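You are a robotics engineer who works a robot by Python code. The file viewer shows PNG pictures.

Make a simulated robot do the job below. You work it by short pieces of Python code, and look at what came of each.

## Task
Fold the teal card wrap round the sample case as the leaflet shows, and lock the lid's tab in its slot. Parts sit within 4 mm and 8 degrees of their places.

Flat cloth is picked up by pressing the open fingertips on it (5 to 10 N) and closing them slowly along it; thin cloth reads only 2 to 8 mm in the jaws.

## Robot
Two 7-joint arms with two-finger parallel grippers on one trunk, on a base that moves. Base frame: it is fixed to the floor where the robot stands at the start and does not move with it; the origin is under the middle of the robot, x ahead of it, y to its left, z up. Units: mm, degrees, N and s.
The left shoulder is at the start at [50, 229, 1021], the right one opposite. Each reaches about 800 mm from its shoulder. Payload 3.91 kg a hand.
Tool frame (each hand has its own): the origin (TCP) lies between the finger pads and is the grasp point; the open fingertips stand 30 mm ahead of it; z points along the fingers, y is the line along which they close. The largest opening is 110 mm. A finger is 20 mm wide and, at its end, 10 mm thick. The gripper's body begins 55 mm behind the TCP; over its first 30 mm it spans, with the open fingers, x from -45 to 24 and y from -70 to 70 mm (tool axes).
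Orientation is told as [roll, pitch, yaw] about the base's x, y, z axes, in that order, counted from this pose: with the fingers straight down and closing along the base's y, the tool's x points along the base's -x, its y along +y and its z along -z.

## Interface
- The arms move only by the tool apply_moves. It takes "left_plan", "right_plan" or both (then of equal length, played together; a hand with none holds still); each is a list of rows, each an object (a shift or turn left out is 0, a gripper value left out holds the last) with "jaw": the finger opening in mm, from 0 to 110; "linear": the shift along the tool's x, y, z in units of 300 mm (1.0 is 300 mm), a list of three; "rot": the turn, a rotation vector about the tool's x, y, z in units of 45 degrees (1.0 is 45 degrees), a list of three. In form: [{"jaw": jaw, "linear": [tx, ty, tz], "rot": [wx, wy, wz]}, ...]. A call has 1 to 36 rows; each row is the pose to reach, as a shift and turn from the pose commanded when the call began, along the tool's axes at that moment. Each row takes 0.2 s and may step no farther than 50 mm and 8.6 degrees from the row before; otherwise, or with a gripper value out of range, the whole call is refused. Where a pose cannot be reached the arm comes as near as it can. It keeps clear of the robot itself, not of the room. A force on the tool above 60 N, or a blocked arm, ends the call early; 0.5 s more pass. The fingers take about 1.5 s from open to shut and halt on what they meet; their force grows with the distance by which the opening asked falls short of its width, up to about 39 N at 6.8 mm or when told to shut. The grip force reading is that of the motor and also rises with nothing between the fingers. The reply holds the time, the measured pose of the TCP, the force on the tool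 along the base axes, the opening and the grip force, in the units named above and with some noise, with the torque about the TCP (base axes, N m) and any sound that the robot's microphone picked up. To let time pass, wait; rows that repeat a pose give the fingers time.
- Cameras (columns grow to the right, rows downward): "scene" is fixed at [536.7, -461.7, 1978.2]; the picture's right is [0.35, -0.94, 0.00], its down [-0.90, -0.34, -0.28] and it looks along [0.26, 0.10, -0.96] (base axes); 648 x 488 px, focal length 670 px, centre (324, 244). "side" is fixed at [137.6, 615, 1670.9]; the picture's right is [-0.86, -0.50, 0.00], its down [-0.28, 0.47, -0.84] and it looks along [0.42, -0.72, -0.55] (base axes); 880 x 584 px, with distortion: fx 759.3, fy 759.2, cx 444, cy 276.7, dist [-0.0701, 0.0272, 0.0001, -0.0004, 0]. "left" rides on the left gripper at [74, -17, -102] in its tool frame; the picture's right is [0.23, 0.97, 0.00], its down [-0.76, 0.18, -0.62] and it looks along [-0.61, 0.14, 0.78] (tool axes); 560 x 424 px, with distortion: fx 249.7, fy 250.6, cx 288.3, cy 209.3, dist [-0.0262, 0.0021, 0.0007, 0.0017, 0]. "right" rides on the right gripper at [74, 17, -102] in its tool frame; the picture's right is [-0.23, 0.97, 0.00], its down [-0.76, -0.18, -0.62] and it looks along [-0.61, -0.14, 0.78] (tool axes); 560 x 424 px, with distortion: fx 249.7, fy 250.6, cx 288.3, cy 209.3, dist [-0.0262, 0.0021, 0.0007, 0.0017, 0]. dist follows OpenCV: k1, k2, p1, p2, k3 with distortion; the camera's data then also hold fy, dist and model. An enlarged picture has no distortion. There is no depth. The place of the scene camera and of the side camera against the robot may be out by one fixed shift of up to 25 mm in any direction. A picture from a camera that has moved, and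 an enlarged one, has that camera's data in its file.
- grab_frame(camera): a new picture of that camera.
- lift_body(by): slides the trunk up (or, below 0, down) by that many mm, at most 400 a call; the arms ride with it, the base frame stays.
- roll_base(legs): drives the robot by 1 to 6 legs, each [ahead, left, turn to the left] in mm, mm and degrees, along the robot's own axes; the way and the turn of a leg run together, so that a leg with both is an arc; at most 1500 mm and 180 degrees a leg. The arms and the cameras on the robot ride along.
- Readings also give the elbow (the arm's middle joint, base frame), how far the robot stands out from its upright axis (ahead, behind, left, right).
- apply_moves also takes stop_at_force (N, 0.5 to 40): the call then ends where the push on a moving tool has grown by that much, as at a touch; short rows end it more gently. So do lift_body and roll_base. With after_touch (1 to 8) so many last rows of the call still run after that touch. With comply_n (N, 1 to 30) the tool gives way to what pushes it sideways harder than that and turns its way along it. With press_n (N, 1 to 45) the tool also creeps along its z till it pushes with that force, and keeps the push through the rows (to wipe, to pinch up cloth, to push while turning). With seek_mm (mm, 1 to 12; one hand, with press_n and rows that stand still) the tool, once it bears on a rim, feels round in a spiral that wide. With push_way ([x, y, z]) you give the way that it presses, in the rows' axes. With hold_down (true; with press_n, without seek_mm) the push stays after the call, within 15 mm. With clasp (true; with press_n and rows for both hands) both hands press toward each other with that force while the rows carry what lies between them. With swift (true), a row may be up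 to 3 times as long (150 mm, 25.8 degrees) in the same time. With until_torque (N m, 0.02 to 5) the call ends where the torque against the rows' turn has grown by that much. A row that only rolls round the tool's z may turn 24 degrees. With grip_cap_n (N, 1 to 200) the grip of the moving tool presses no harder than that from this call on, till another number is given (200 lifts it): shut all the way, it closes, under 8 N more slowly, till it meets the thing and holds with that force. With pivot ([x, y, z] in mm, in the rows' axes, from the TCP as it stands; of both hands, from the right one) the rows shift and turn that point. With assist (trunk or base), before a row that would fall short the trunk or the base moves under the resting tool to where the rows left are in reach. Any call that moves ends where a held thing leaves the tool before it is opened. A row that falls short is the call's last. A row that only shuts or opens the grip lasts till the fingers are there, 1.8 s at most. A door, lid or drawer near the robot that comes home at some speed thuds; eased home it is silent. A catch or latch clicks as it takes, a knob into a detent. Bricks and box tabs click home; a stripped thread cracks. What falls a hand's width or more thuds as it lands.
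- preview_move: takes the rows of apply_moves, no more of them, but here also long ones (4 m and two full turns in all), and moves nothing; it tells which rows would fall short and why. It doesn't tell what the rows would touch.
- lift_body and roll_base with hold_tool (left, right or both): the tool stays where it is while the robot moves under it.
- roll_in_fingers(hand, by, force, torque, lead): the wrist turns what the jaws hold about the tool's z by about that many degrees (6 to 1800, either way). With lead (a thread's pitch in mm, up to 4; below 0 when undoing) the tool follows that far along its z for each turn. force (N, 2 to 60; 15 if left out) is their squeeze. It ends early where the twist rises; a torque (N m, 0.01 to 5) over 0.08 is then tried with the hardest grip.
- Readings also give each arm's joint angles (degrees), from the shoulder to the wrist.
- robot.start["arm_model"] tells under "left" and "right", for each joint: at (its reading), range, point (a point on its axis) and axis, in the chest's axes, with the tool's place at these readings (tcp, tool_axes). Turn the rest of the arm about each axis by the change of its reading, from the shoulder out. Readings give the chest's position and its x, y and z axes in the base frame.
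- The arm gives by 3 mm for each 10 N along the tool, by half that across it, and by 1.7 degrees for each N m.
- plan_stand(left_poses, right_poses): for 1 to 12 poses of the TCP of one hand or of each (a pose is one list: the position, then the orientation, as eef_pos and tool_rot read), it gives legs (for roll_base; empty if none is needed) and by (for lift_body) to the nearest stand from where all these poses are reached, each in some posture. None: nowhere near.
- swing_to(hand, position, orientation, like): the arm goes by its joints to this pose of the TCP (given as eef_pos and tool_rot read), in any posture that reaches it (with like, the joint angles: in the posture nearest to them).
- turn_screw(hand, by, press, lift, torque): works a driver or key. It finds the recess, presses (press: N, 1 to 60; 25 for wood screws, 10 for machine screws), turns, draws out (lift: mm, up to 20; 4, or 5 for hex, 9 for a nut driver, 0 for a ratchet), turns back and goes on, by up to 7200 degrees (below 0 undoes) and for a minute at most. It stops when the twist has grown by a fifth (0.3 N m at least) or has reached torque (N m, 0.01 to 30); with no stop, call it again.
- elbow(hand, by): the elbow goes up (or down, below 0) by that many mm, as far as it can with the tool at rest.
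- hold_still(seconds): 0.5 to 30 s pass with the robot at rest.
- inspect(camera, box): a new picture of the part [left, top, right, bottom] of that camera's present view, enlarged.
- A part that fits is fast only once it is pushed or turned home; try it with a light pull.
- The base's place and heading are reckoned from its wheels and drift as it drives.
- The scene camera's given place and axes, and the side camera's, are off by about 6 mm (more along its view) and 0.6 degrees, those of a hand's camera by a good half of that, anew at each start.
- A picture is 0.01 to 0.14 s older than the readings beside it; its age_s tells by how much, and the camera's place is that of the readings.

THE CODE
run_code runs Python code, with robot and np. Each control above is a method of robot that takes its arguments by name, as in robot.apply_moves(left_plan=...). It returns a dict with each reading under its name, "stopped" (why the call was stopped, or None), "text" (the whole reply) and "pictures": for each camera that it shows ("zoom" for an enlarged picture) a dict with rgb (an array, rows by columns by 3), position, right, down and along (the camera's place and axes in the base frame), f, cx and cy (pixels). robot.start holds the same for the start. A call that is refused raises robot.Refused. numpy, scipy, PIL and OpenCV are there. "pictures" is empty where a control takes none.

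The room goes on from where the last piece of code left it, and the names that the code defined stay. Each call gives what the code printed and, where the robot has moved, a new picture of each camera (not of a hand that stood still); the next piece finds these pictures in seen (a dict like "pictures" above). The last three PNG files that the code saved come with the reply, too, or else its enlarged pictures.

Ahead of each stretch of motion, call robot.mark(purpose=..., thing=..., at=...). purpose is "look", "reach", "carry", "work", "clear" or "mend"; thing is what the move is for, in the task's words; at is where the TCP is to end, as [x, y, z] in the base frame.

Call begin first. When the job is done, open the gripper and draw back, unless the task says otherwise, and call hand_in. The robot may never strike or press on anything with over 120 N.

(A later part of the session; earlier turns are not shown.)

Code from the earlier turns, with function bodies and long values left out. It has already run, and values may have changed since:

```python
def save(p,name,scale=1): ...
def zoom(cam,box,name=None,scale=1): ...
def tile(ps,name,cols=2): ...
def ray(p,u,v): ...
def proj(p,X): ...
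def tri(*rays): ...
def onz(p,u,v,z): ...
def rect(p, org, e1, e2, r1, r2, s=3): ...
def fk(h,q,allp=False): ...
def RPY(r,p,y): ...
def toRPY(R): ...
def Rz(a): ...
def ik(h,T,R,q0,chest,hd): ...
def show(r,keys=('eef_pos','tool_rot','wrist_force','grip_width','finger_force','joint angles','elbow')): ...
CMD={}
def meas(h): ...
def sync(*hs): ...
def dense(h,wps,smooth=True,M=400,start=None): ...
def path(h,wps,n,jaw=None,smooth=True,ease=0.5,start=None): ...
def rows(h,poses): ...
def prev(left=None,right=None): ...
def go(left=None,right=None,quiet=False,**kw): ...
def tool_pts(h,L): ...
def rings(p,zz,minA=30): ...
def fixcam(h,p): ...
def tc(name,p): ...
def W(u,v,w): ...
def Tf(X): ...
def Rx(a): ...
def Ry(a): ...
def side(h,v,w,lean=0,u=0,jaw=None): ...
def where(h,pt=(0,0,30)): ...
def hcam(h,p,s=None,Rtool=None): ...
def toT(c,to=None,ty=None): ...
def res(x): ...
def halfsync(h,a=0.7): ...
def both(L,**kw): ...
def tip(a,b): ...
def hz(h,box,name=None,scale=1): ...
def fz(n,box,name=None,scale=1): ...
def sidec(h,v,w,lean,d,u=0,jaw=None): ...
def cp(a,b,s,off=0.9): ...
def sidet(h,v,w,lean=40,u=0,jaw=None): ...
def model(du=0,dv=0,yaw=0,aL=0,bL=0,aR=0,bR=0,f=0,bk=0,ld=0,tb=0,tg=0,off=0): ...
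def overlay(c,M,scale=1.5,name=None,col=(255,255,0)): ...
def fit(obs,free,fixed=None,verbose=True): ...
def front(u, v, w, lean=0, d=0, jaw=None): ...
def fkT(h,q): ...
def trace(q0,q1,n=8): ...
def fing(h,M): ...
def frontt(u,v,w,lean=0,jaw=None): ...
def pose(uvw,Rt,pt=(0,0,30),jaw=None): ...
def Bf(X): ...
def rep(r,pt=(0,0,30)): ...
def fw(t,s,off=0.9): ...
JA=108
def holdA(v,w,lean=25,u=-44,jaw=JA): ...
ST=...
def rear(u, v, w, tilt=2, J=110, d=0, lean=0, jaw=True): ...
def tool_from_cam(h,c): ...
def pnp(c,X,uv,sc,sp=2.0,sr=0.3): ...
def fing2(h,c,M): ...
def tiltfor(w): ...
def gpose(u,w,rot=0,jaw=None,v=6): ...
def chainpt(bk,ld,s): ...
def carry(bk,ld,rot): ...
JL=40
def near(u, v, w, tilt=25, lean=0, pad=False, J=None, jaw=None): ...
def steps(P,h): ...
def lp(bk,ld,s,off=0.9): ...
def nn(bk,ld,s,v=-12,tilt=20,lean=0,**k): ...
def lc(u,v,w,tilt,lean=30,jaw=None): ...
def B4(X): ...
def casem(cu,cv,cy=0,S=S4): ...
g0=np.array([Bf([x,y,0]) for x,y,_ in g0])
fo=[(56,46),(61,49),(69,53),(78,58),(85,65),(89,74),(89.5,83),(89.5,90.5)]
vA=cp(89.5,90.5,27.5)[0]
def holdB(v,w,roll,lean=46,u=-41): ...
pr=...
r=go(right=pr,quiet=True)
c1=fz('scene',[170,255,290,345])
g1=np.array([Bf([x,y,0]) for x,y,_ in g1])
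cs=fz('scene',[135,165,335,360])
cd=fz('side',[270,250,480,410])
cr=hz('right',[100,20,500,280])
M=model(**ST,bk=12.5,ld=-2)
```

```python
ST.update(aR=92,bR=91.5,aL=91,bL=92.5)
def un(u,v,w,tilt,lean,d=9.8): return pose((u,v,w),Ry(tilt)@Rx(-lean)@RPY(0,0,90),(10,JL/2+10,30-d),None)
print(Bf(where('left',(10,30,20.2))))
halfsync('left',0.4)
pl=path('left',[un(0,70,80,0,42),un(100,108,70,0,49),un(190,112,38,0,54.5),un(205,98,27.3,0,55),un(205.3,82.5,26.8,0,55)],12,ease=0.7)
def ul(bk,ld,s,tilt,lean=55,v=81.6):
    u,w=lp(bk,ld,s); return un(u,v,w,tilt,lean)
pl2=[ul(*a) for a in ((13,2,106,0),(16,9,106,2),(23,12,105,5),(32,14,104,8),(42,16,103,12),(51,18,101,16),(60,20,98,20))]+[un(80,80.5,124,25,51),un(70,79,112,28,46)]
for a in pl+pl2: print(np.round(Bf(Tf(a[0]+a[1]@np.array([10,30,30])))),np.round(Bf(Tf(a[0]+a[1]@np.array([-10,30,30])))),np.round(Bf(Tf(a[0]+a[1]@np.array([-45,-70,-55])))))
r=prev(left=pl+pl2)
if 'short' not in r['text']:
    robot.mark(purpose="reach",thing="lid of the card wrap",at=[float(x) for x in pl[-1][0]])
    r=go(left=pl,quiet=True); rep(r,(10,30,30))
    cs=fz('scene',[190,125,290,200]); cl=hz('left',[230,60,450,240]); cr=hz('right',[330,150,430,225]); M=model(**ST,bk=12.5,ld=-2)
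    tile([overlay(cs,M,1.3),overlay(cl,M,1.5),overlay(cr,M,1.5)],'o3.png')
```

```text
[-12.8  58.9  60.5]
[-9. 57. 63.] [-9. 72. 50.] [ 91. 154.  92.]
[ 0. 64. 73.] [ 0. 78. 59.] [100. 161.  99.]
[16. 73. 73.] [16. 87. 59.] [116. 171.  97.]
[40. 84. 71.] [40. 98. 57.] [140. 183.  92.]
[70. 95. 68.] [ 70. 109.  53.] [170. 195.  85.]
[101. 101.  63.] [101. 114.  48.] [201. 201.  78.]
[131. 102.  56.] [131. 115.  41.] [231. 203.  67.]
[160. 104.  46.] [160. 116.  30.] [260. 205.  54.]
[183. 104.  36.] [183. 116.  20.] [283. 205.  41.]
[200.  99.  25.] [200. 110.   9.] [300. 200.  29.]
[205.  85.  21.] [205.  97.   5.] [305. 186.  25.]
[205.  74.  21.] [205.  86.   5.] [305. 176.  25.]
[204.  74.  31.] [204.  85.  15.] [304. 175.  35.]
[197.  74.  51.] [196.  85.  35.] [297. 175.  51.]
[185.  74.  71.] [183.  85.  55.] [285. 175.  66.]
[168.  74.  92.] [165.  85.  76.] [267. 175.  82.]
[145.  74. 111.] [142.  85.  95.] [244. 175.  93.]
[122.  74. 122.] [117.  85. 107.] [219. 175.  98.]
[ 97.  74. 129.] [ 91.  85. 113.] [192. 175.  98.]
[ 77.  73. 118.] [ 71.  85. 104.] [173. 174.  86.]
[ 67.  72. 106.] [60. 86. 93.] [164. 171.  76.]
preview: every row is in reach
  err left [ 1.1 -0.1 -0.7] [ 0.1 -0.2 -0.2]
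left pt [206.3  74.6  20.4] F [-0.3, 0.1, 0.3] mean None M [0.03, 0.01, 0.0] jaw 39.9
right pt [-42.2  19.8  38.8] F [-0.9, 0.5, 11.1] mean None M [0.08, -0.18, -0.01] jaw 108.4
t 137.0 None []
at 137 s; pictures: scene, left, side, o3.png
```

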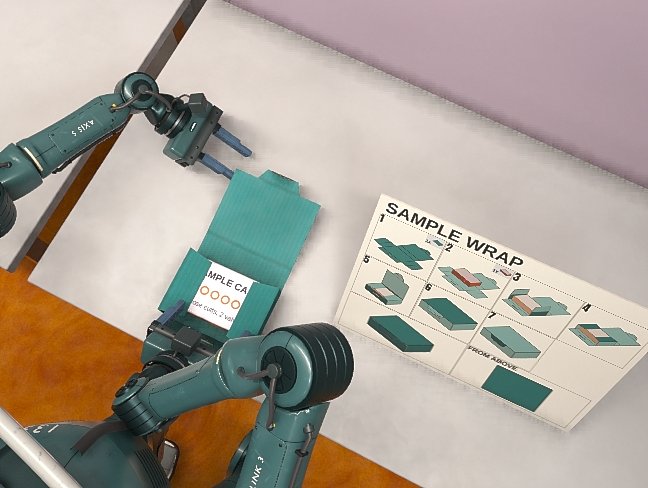

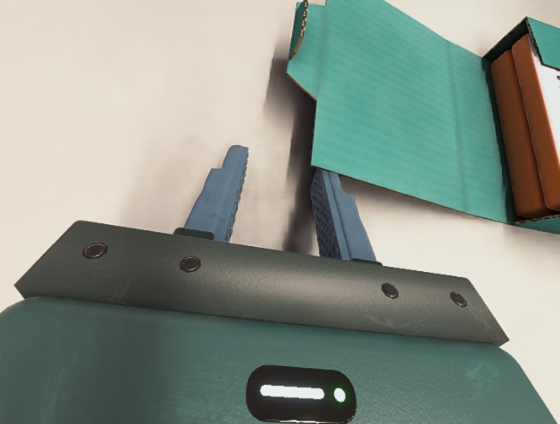

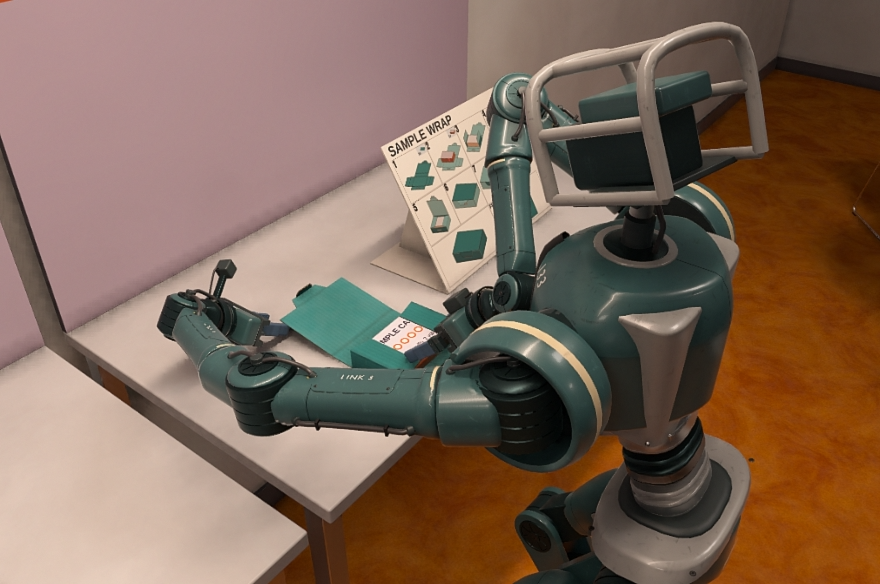

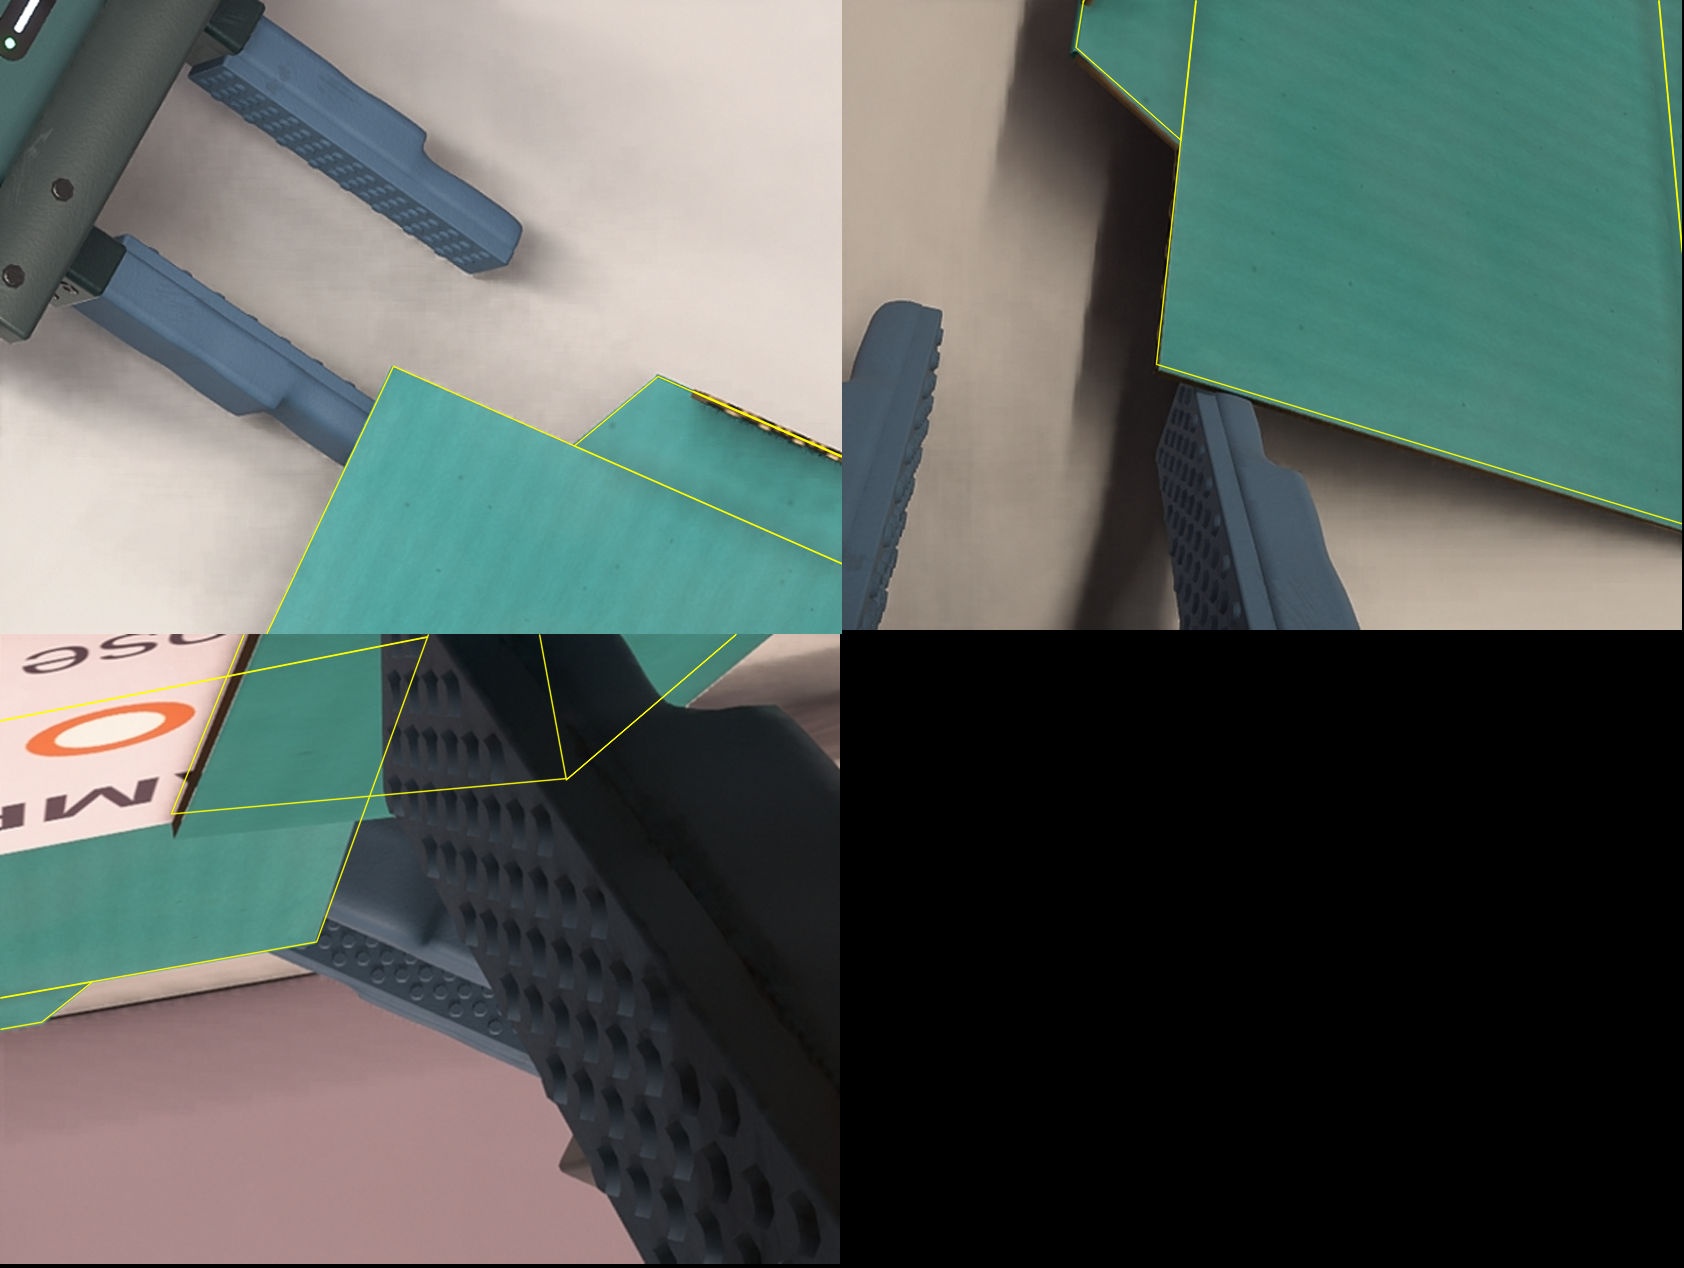

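```python
pl2=[ul(*a,v=78.2) for a in ((13,2,106,0),(16,9,106,2),(23,12,105,5),(32,14,104,8),(42,16,103,12),(51,18,101,16),(60,20,98,20))]+[un(81,77.5,124,25,51),un(70,76,112,28,46)]
robot.mark(purpose="work",thing="back wall and lid of the card wrap",at=[float(x) for x in pl2[-1][0]])
r=go(left=pl2,quiet=True); rep(r,(10,30,30))
cs=fz('scene',[135,165,335,360]); cl=hz('left',[230,20,560,330]); cd=fz('side',[290,230,490,400]); M=model(**ST,bk=70,ld=23)
tile([overlay(cs,M,1.3),overlay(cl,M,1.5),overlay(cd,M,1)],'o3.png')
```

```text
err left [-0.1 -1.6 -1.1] [-0.1  0.3  0.1]
left pt [ 66.9  67.4 105.1] F [1.1, -1.4, 0.9] mean None M [0.0, 0.03, 0.03] jaw 39.9
right pt [-41.7  19.8  38.8] F [0.0, -0.5, 11.0] mean None M [0.03, -0.16, -0.02] jaw 108.4
t 139.3 None []
at 139 s; pictures: scene, left, side, o3.png
```

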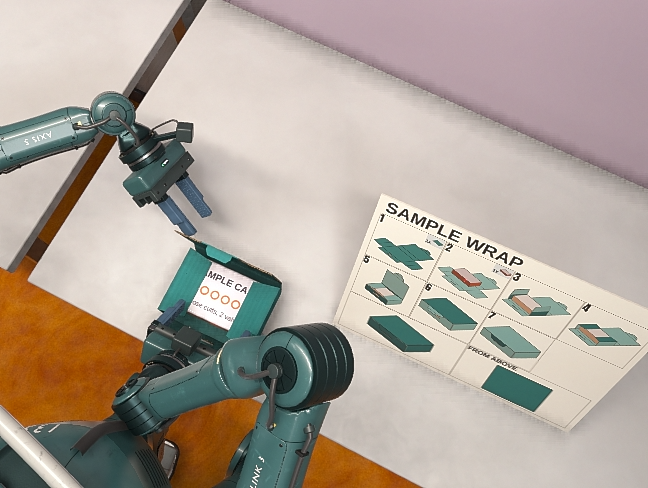

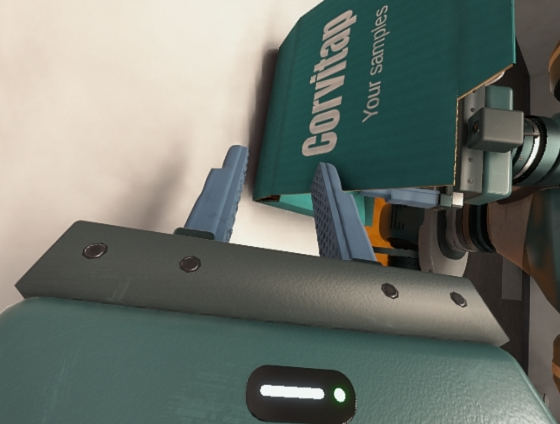

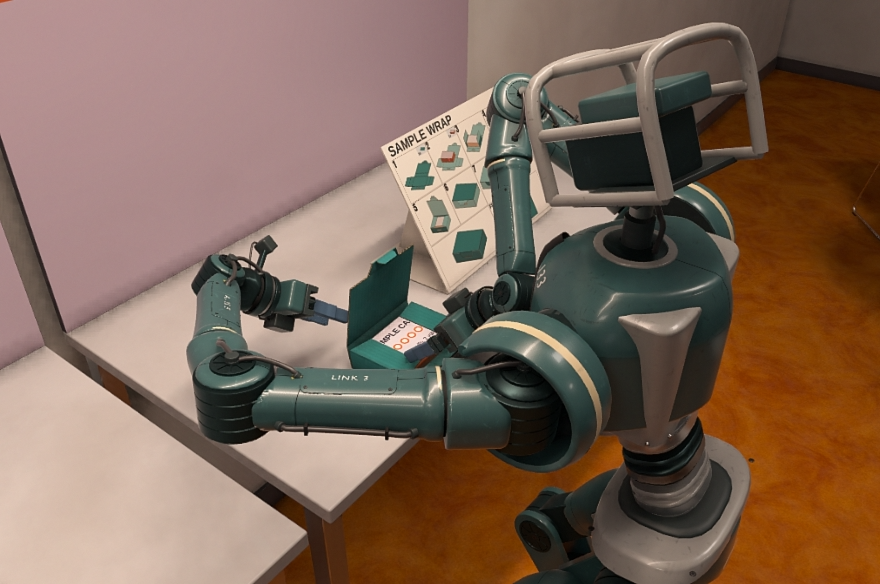

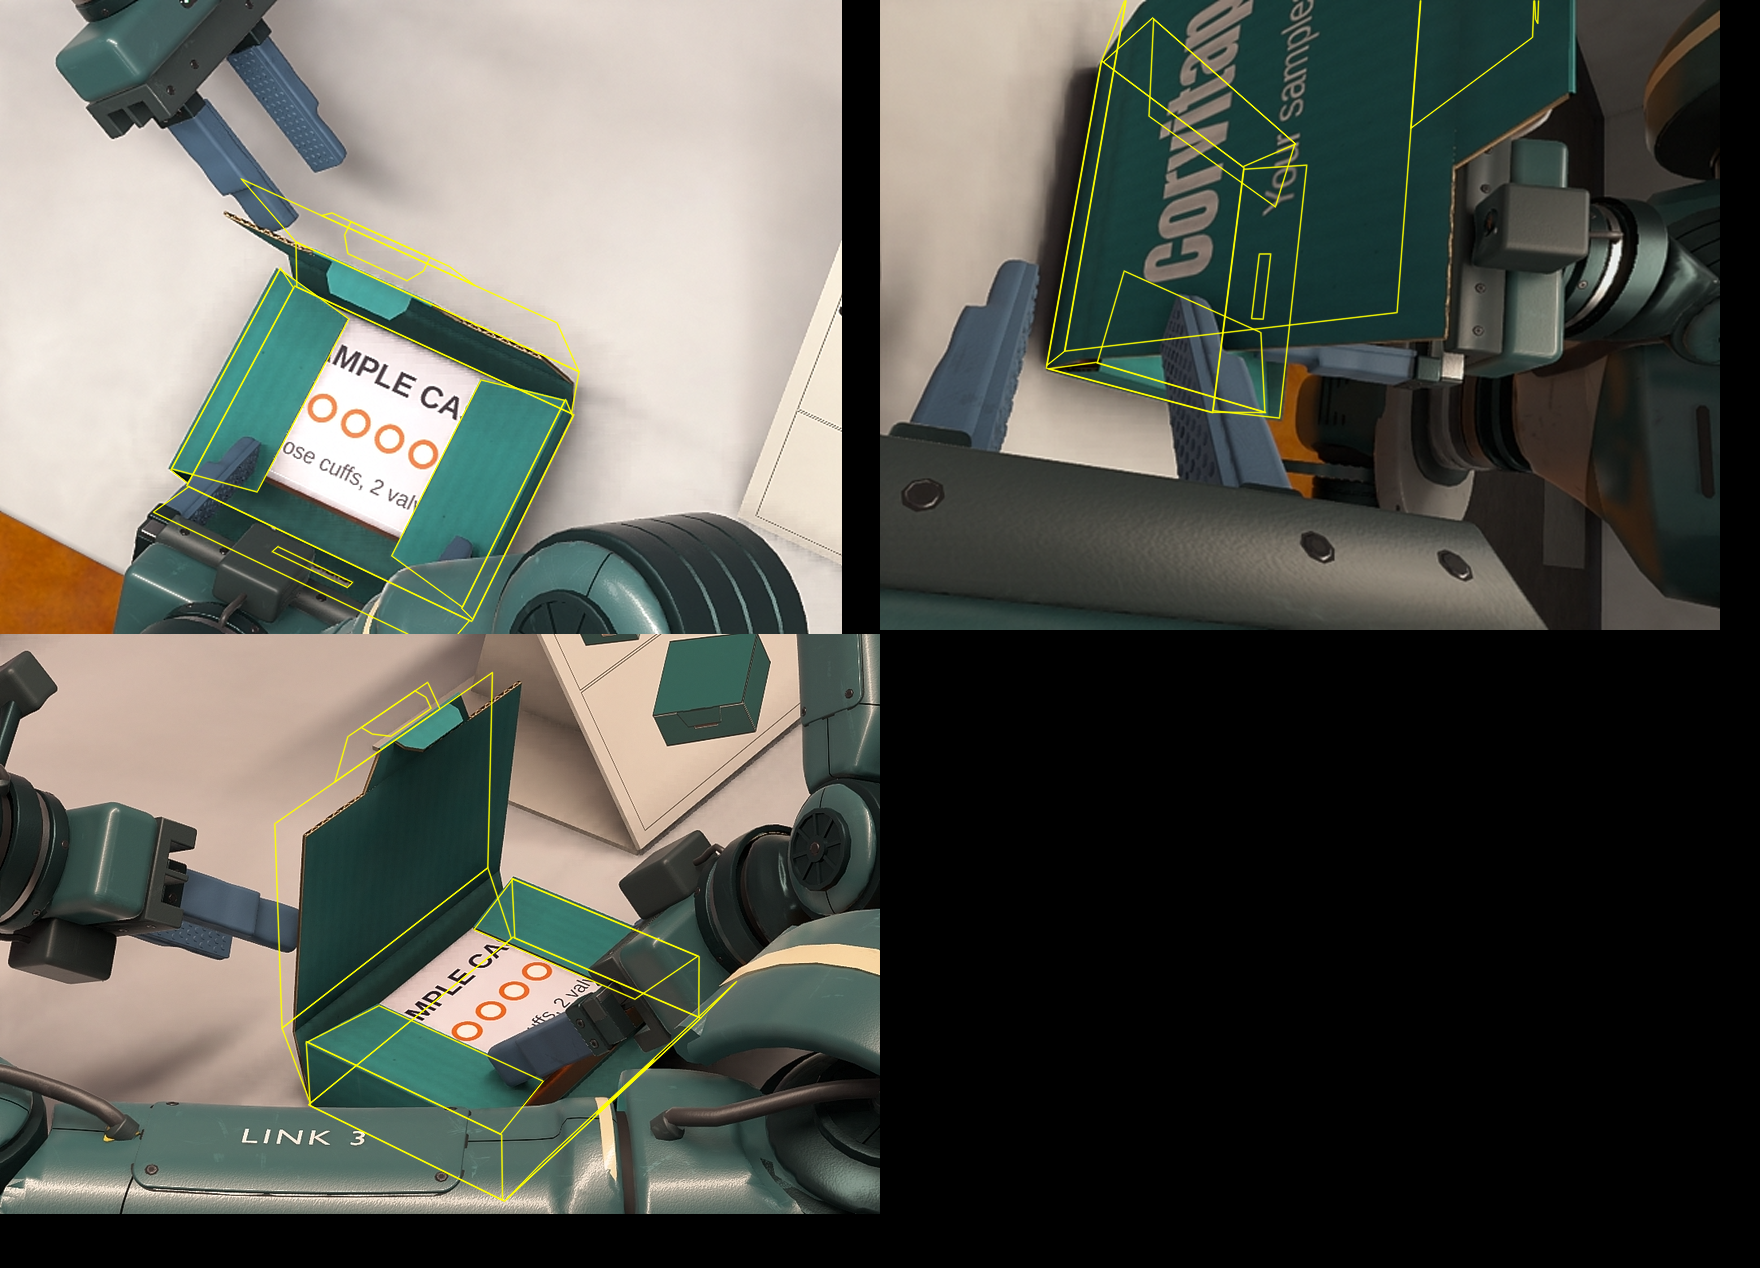

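```python
VB=-15
def lidhold(th,s,uf=60.5,v=VB):
    u,w=lp(90,90-th,s); t=np.degrees(np.arccos((uf-u)/JL)); return near(u,v,w,t,0,pad=True)
fin=lidhold(26,34.5,61)
pl=path('left',[near(57,45,88,33,30),near(47,10,81,39,13),near(34,-11,75,41,3),fin],11,ease=0.5)
for a in pl: print(np.round(Bf(Tf(a[0]+a[1]@np.array([-10,30,30]))),1),np.round(Bf(Tf(a[0]+a[1]@np.array([0,20,30]))),1),np.round(Bf(Tf(a[0]+a[1]@np.array([0,-20,30]))),1))
print(steps(pl,'left'))
r=prev(left=pl)
if 'short' not in r['text']:
    robot.mark(purpose="work",thing="back wall and lid of the card wrap",at=[float(x) for x in pl[-1][0]])
    r=go(left=pl,quiet=True); rep(r,(0,20,30))
    cs=fz('scene',[125,215,305,360]); cl=hz('left',[200,20,560,330]); cd=fz('side',[310,240,500,400]); cr=hz('right',[100,20,500,300]); M=model(**ST,bk=89.5,ld=64)
    tile([overlay(cs,M,1.3),overlay(cl,M,1.5),overlay(cd,M,1),overlay(cr,M,1.5)],'o3.png')
```

```text
[59.2 78.2 91.4] [71.3 70.9 92.6] [106.3  70.8  73.3]
[58.  71.7 89. ] [69.9 64.  89.6] [104.5  63.9  69.6]
[56.4 63.6 86.4] [67.9 55.4 86.2] [102.1  55.3  65.4]
[54.4 54.1 83.9] [65.5 45.5 82.7] [99.1 45.5 61. ]
[52.1 43.8 82.1] [62.7 34.7 79.9] [95.5 34.5 57. ]
[49.5 32.8 80.8] [59.5 23.3 77.5] [91.5 23.2 53.5]
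[46.2 21.7 79.5] [55.6 12.  75.2] [86.8 11.9 50.2]
[41.8  9.8 77.6] [50.4 -0.1 72.3] [81.2 -0.1 46.7]
[35.7  0.4 75.4] [43.7 -9.6 69.4] [74.  -9.6 43.3]
[28.3 -3.5 70.5] [ 36.3 -13.5  64.4] [ 67.4 -13.4  39.3]
[20.9 -5.  65.2] [ 28.9 -15.   59.2] [ 61.  -15.   35.4]
[[ 6.4  8.7 10.8 12.6 13.8 14.5 14.6 15.7 13.9 10.1  9. ]
 [ 2.8  3.8  4.6  5.3  5.7  5.9  5.7  5.3  4.6  3.2  2.8]]
preview: every row is in reach
  err left [ 1.4 -1.6  0. ] [ 0.2  0.1 -0.4]
left pt [ 30.3 -16.2  59.3] F [2.8, 0.3, 1.9] mean None M [0.0, 0.04, -0.01] jaw 40.0
right pt [-33.3  10.1  45.5] F [0.3, -0.2, 11.4] mean None M [0.04, -0.18, -0.03] jaw 108.3
t 141.9 None []
at 142 s; pictures: scene, left, side, o3.png
```

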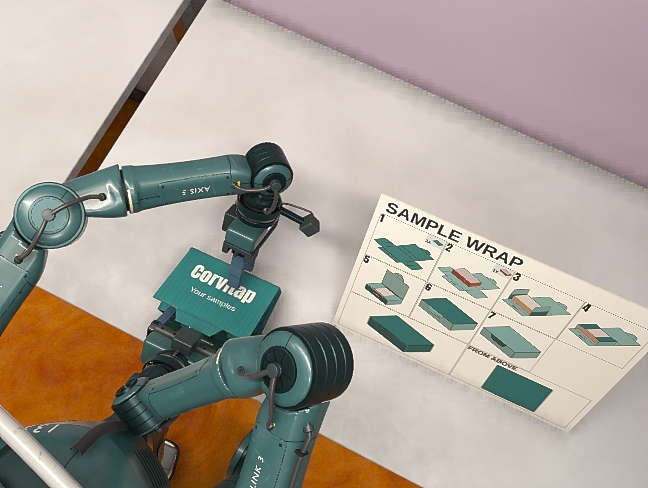

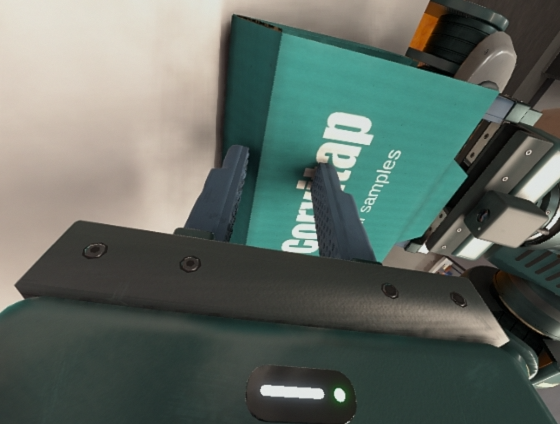

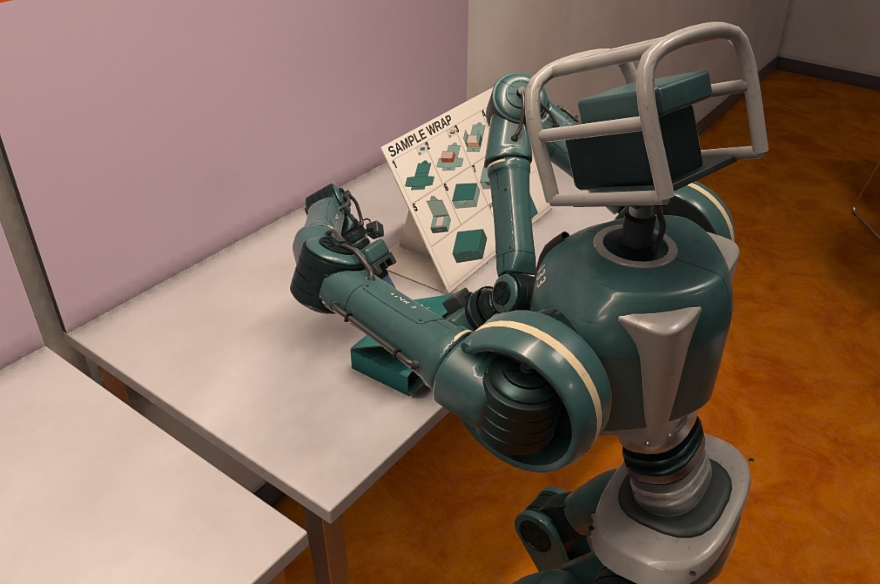

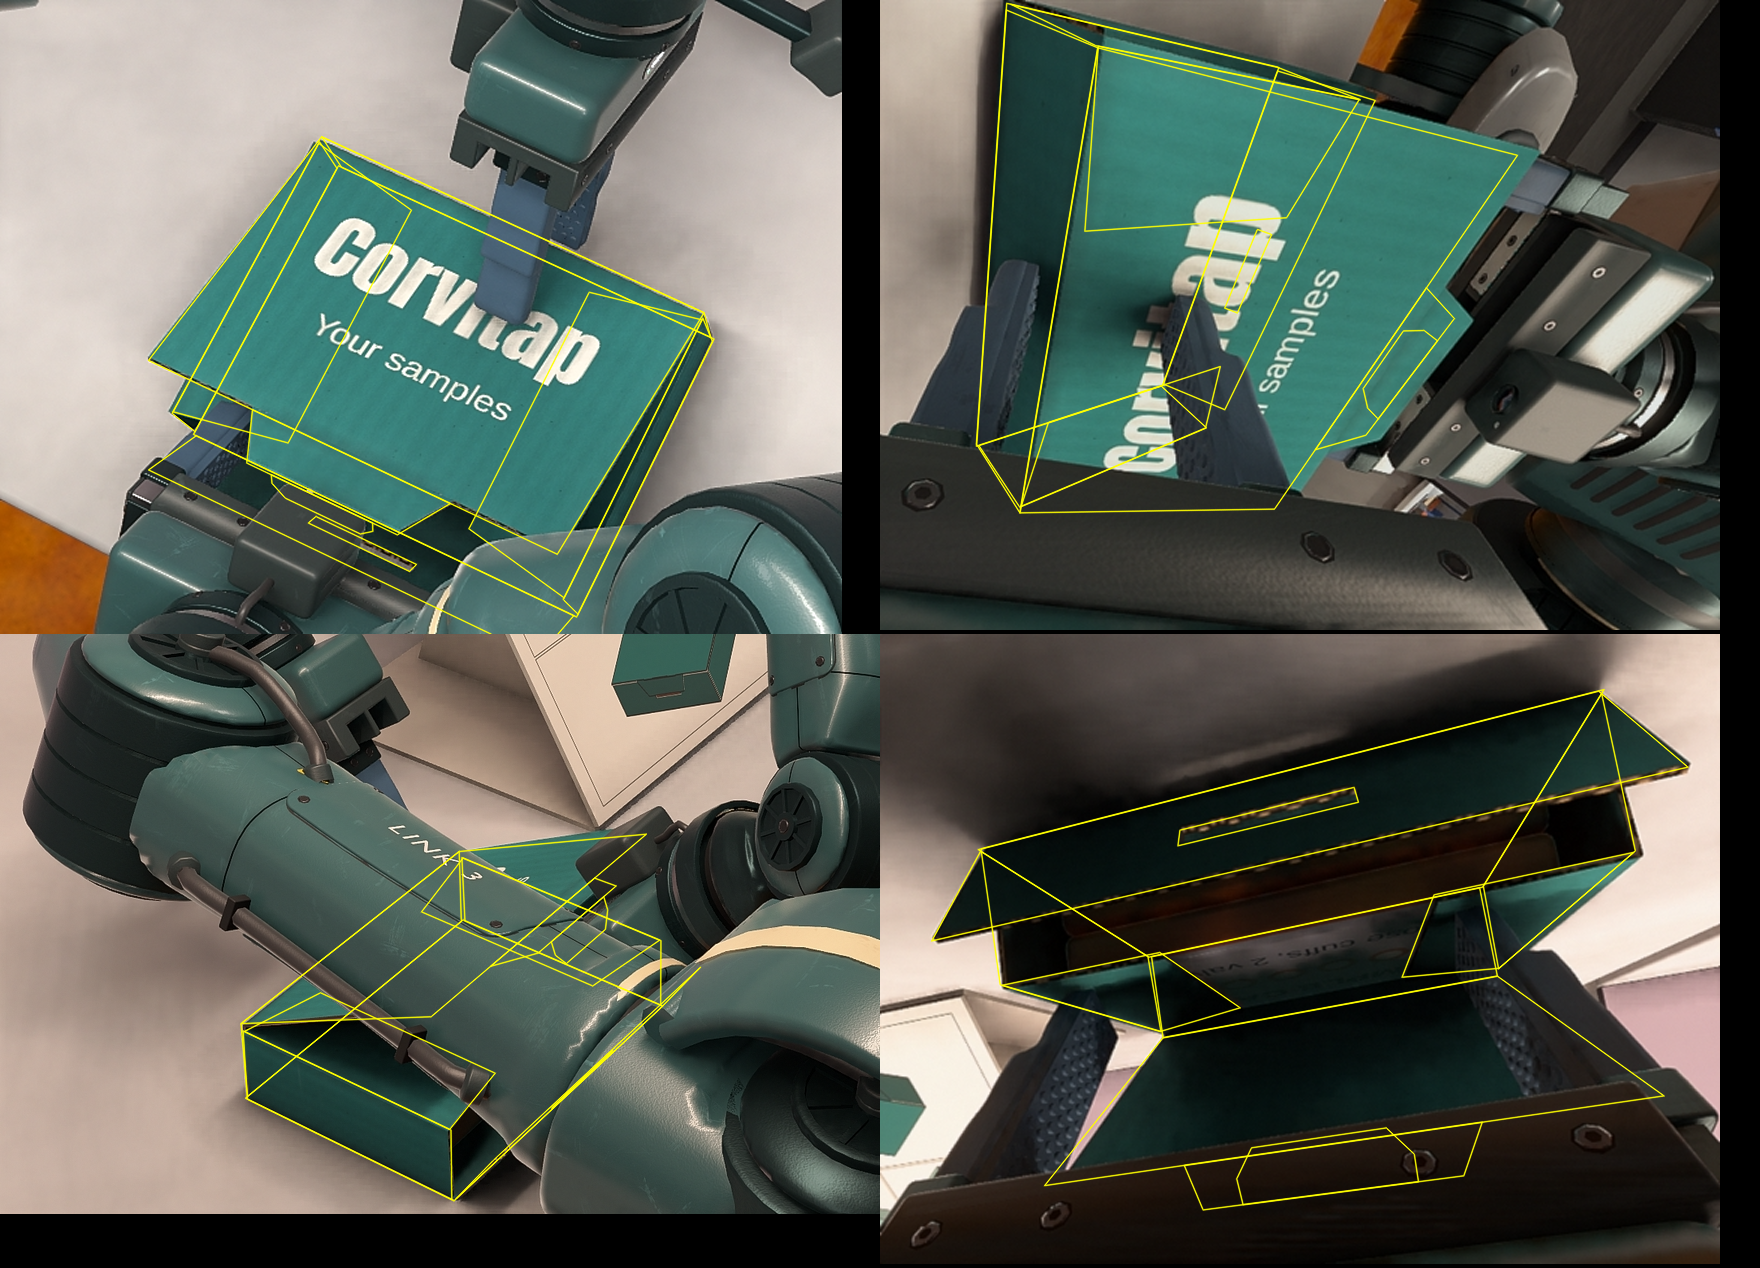

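```python
JR=62
def two(cw,ct,lam,vw=-58,J=None,jaw=None):
    # right finger's outer leading corner at cw=(u,w) (front wall), left finger's inner leading corner at ct=(u,w) (tab)
    J=JR if J is None else J; D=J+9
    a,c=(ct[0]-cw[0])/D,(ct[1]-cw[1])/D; y=np.array([a,np.sqrt(1-a*a-c*c),c])
    l=np.radians(lam); z=np.array([np.sin(l),-(a*np.sin(l)-c*np.cos(l))/y[1],-np.cos(l)]); z/=np.linalg.norm(z)
    return pose((cw[0],vw,cw[1]),np.c_[np.cross(y,z),y,z],(-10,-J/2-9,30),jaw)
def tabpt(t,s,H=(-61.9,43.3),off=0.9):
    t=np.radians(t); return H[0]-s*np.cos(t)-off*np.sin(t),H[1]-s*np.sin(t)+off*np.cos(t)
def P(a,pt): return Bf(Tf(a[0]+a[1]@np.array(pt,float)))
c0=P(CMD['right'],(10,0,30)); print(c0)
pr=[frontt(-41.3,-10,41,46),frontt(-42,-10.3,47.5,45)]
pr+=path('right',[frontt(-72,-13,48,35),frontt(-101,-18,40,23),two((-86,31),(-88,36),19)],8,start=pr[-1][:2],ease=0.3)
pr+=[two((-79,29),(-88,38),18),two((-72,29),(-88,41),17),two((-66,30),(-88,44),16),two((-61,30),(-88,47),15)]
pt_=[two((-61,30),(-86,49),15),two((-61,30),(-80,50),15),two((-60.6,30),(-76,48),15)]+[two((-60.4,30),tabpt(t,14),15) for t in (10,30,50,70,90)]
print(steps(pr+pt_,'right'))
for a in pr+pt_: print(np.round(P(a,(10,0,30))),np.round(P(a,(-10,0,30))),'body',np.round(P(a,(-45,-60,-55))),np.round(P(a,(-45,0,-55))),np.round(P(a,(-45,60,-55))),'wrist',np.round(P(a,(0,0,-195))))
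prev(right=pr+pt_);
```

```text
[-41.  -10.7  34.9]
[[6.1 6.8 7.6 8.6 8.8 9.2 8.9 6.2 6.3 7.3 5.3 5.6 5.2 5.  1.4 3.9 3.4 4.1 3.4 3.6 3.5 3.2]
 [1.2 1.  2.8 3.4 3.8 4.  4.  3.8 3.3 2.8 6.6 6.3 5.4 5.2 2.3 5.1 3.6 5.2 4.1 4.  4.  3.9]]
[-41. -10.  41.] [-27. -10.  55.] body [-64. -70. 140.] [-64. -10. 140.] [-64.  50. 140.] wrist [-196.  -10.  204.]
[-42. -10.  47.] [-28. -10.  62.] body [-63. -70. 146.] [-63. -10. 146.] [-63.  50. 146.] wrist [-194.  -10.  214.]
[-51. -11.  48.] [-36. -11.  62.] body [-67. -71. 148.] [-67. -11. 148.] [-67.  49. 148.] wrist [-195.  -11.  222.]
[-61. -12.  48.] [-45. -12.  61.] body [-72. -72. 149.] [-72. -12. 149.] [-72.  48. 149.] wrist [-195.  -12.  230.]
[-72. -13.  48.] [-55. -13.  60.] body [-76. -73. 149.] [-76. -13. 149.] [-76.  47. 149.] wrist [-193.  -13.  238.]
[-83. -14.  47.] [-66. -14.  57.] body [-80. -74. 148.] [-80. -14. 148.] [-80.  46. 148.] wrist [-191.  -14.  244.]
[-94. -16.  44.] [-76. -16.  53.] body [-83. -76. 144.] [-83. -16. 144.] [-83.  44. 144.] wrist [-187.  -16.  249.]
[-101.  -18.   40.] [-82. -18.  48.] body [-84. -78. 140.] [-84. -18. 140.] [-84.  42. 140.] wrist [-180.  -18.  251.]
[-104.  -18.   34.] [-86. -18.  42.] body [-82. -81. 131.] [-83. -21. 133.] [-84.  39. 136.] wrist [-175.  -27.  248.]
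[-106.  -18.   27.] [-87. -18.  34.] body [-80. -84. 121.] [-82. -24. 125.] [-83.  35. 130.] wrist [-170.  -35.  243.]
[-103.  -20.   28.] [-84. -19.  34.] body [-69. -88. 117.] [-77. -29. 125.] [-85.  30. 133.] wrist [-162.  -56.  242.]
[-100.  -23.   29.] [-81. -20.  36.] body [-59. -91. 116.] [-73. -34. 126.] [-86.  24. 136.] wrist [-154.  -73.  242.]
[-97. -25.  31.] [-78. -21.  38.] body [-50. -93. 116.] [-69. -37. 128.] [-87.  19. 140.] wrist [-147.  -87.  242.]
[-94. -28.  33.] [-76. -22.  40.] body [-43. -95. 114.] [-66. -42. 129.] [-88.  12. 143.] wrist [-140. -103.  240.]
[-93. -27.  34.] [-75. -22.  41.] body [-43. -98. 113.] [-64. -44. 129.] [-85.  10. 145.] wrist [-138. -106.  240.]
[-90. -25.  35.] [-72. -21.  41.] body [ -44. -100.  112.] [-60. -45. 129.] [-76.  11. 146.] wrist [-136. -101.  242.]
[-88. -23.  34.] [-69. -20.  40.] body [-44. -98. 114.] [-57. -41. 129.] [-70.  15. 144.] wrist [-134.  -90.  244.]
[-88. -23.  31.] [-69. -20.  37.] body [-45. -90. 117.] [-58. -32. 127.] [-71.  25. 137.] wrist [-135.  -71.  246.]
[-87. -22.  28.] [-68. -19.  34.] body [-45. -84. 119.] [-57. -26. 125.] [-69.  33. 131.] wrist [-135.  -54.  246.]
[-86. -21.  26.] [-67. -19.  32.] body [-46. -80. 120.] [-55. -21. 123.] [-65.  38. 126.] wrist [-134.  -39.  246.]
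[-84. -20.  25.] [-64. -18.  30.] body [-47. -77. 121.] [-53. -18. 121.] [-59.  42. 122.] wrist [-132.  -26.  245.]
[-81. -19.  24.] [-62. -18.  30.] body [-48. -77. 121.] [-50. -17. 121.] [-52.  43. 120.] wrist [-130.  -18.  244.]
preview: every row is in reach
at 142 s; pictures: scene, side
```

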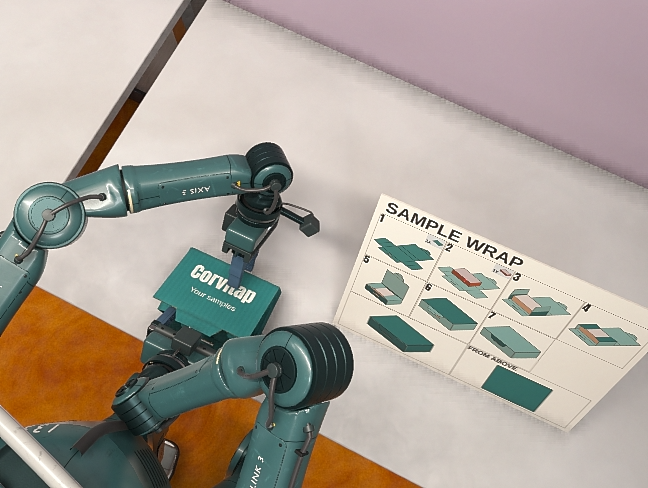

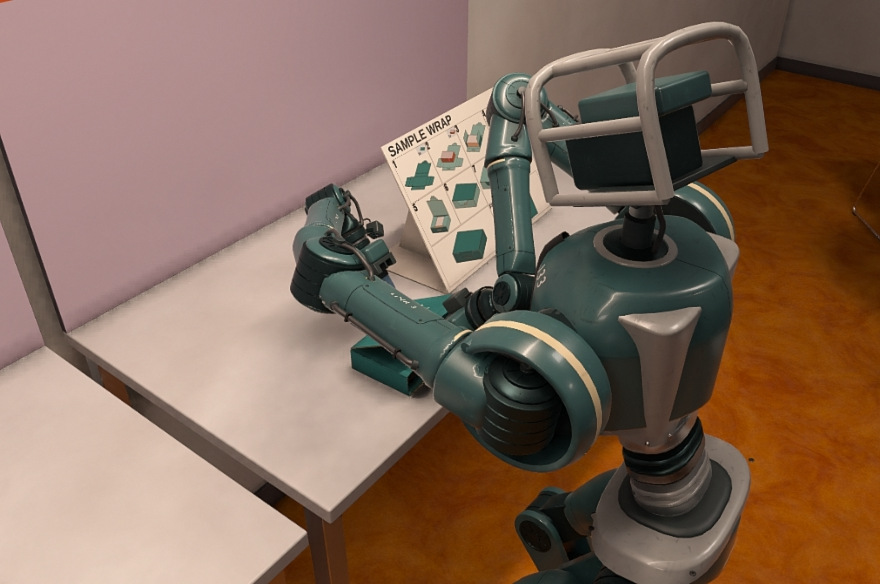

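```python
pr=[frontt(-41.3,-10.5,40,46),frontt(-41.6,-10.5,45,46),frontt(-44,-10.5,49,45)]
pr+=path('right',[frontt(-72,-13,49.5,35),frontt(-101,-18,41,23),two((-86,30),(-88,35),19)],8,start=pr[-1][:2],ease=0.3)
pr=[(p,R,JR if i>=6 else None) for i,(p,R,_) in enumerate(pr)]
r=prev(right=pr)
if 'short' not in r['text']:
    robot.mark(purpose="reach",thing="front wall of the card wrap",at=[float(x) for x in pr[-1][0]])
    r=go(right=pr,quiet=True); rep(r,(-10,-40,30))
    cs=fz('scene',[125,215,305,360]); cl=hz('left',[200,0,560,310]); cd=fz('side',[330,280,500,410]); cr=hz('right',[100,40,540,330]); M=model(**ST,bk=90,ld=64)
    tile([overlay(cs,M,1.3),overlay(cl,M,1.5),overlay(cd,M,1),overlay(cr,M,1.5)],'o3.png')
```

```text
preview: every row is in reach
  err right [ 0.3 -0.4  0.4] [ 0.2  0.  -0. ]
left pt [77.9 -6.5 23.2] F [1.0, -0.9, 3.5] mean None M [-0.03, 0.05, 0.04] jaw 40.0
right pt [-85.7 -58.2  30.2] F [0.3, -0.1, 0.5] mean None M [0.01, 0.04, 0.02] jaw 61.8
t 144.6 None []
at 145 s; pictures: scene, right, side, o3.png
```

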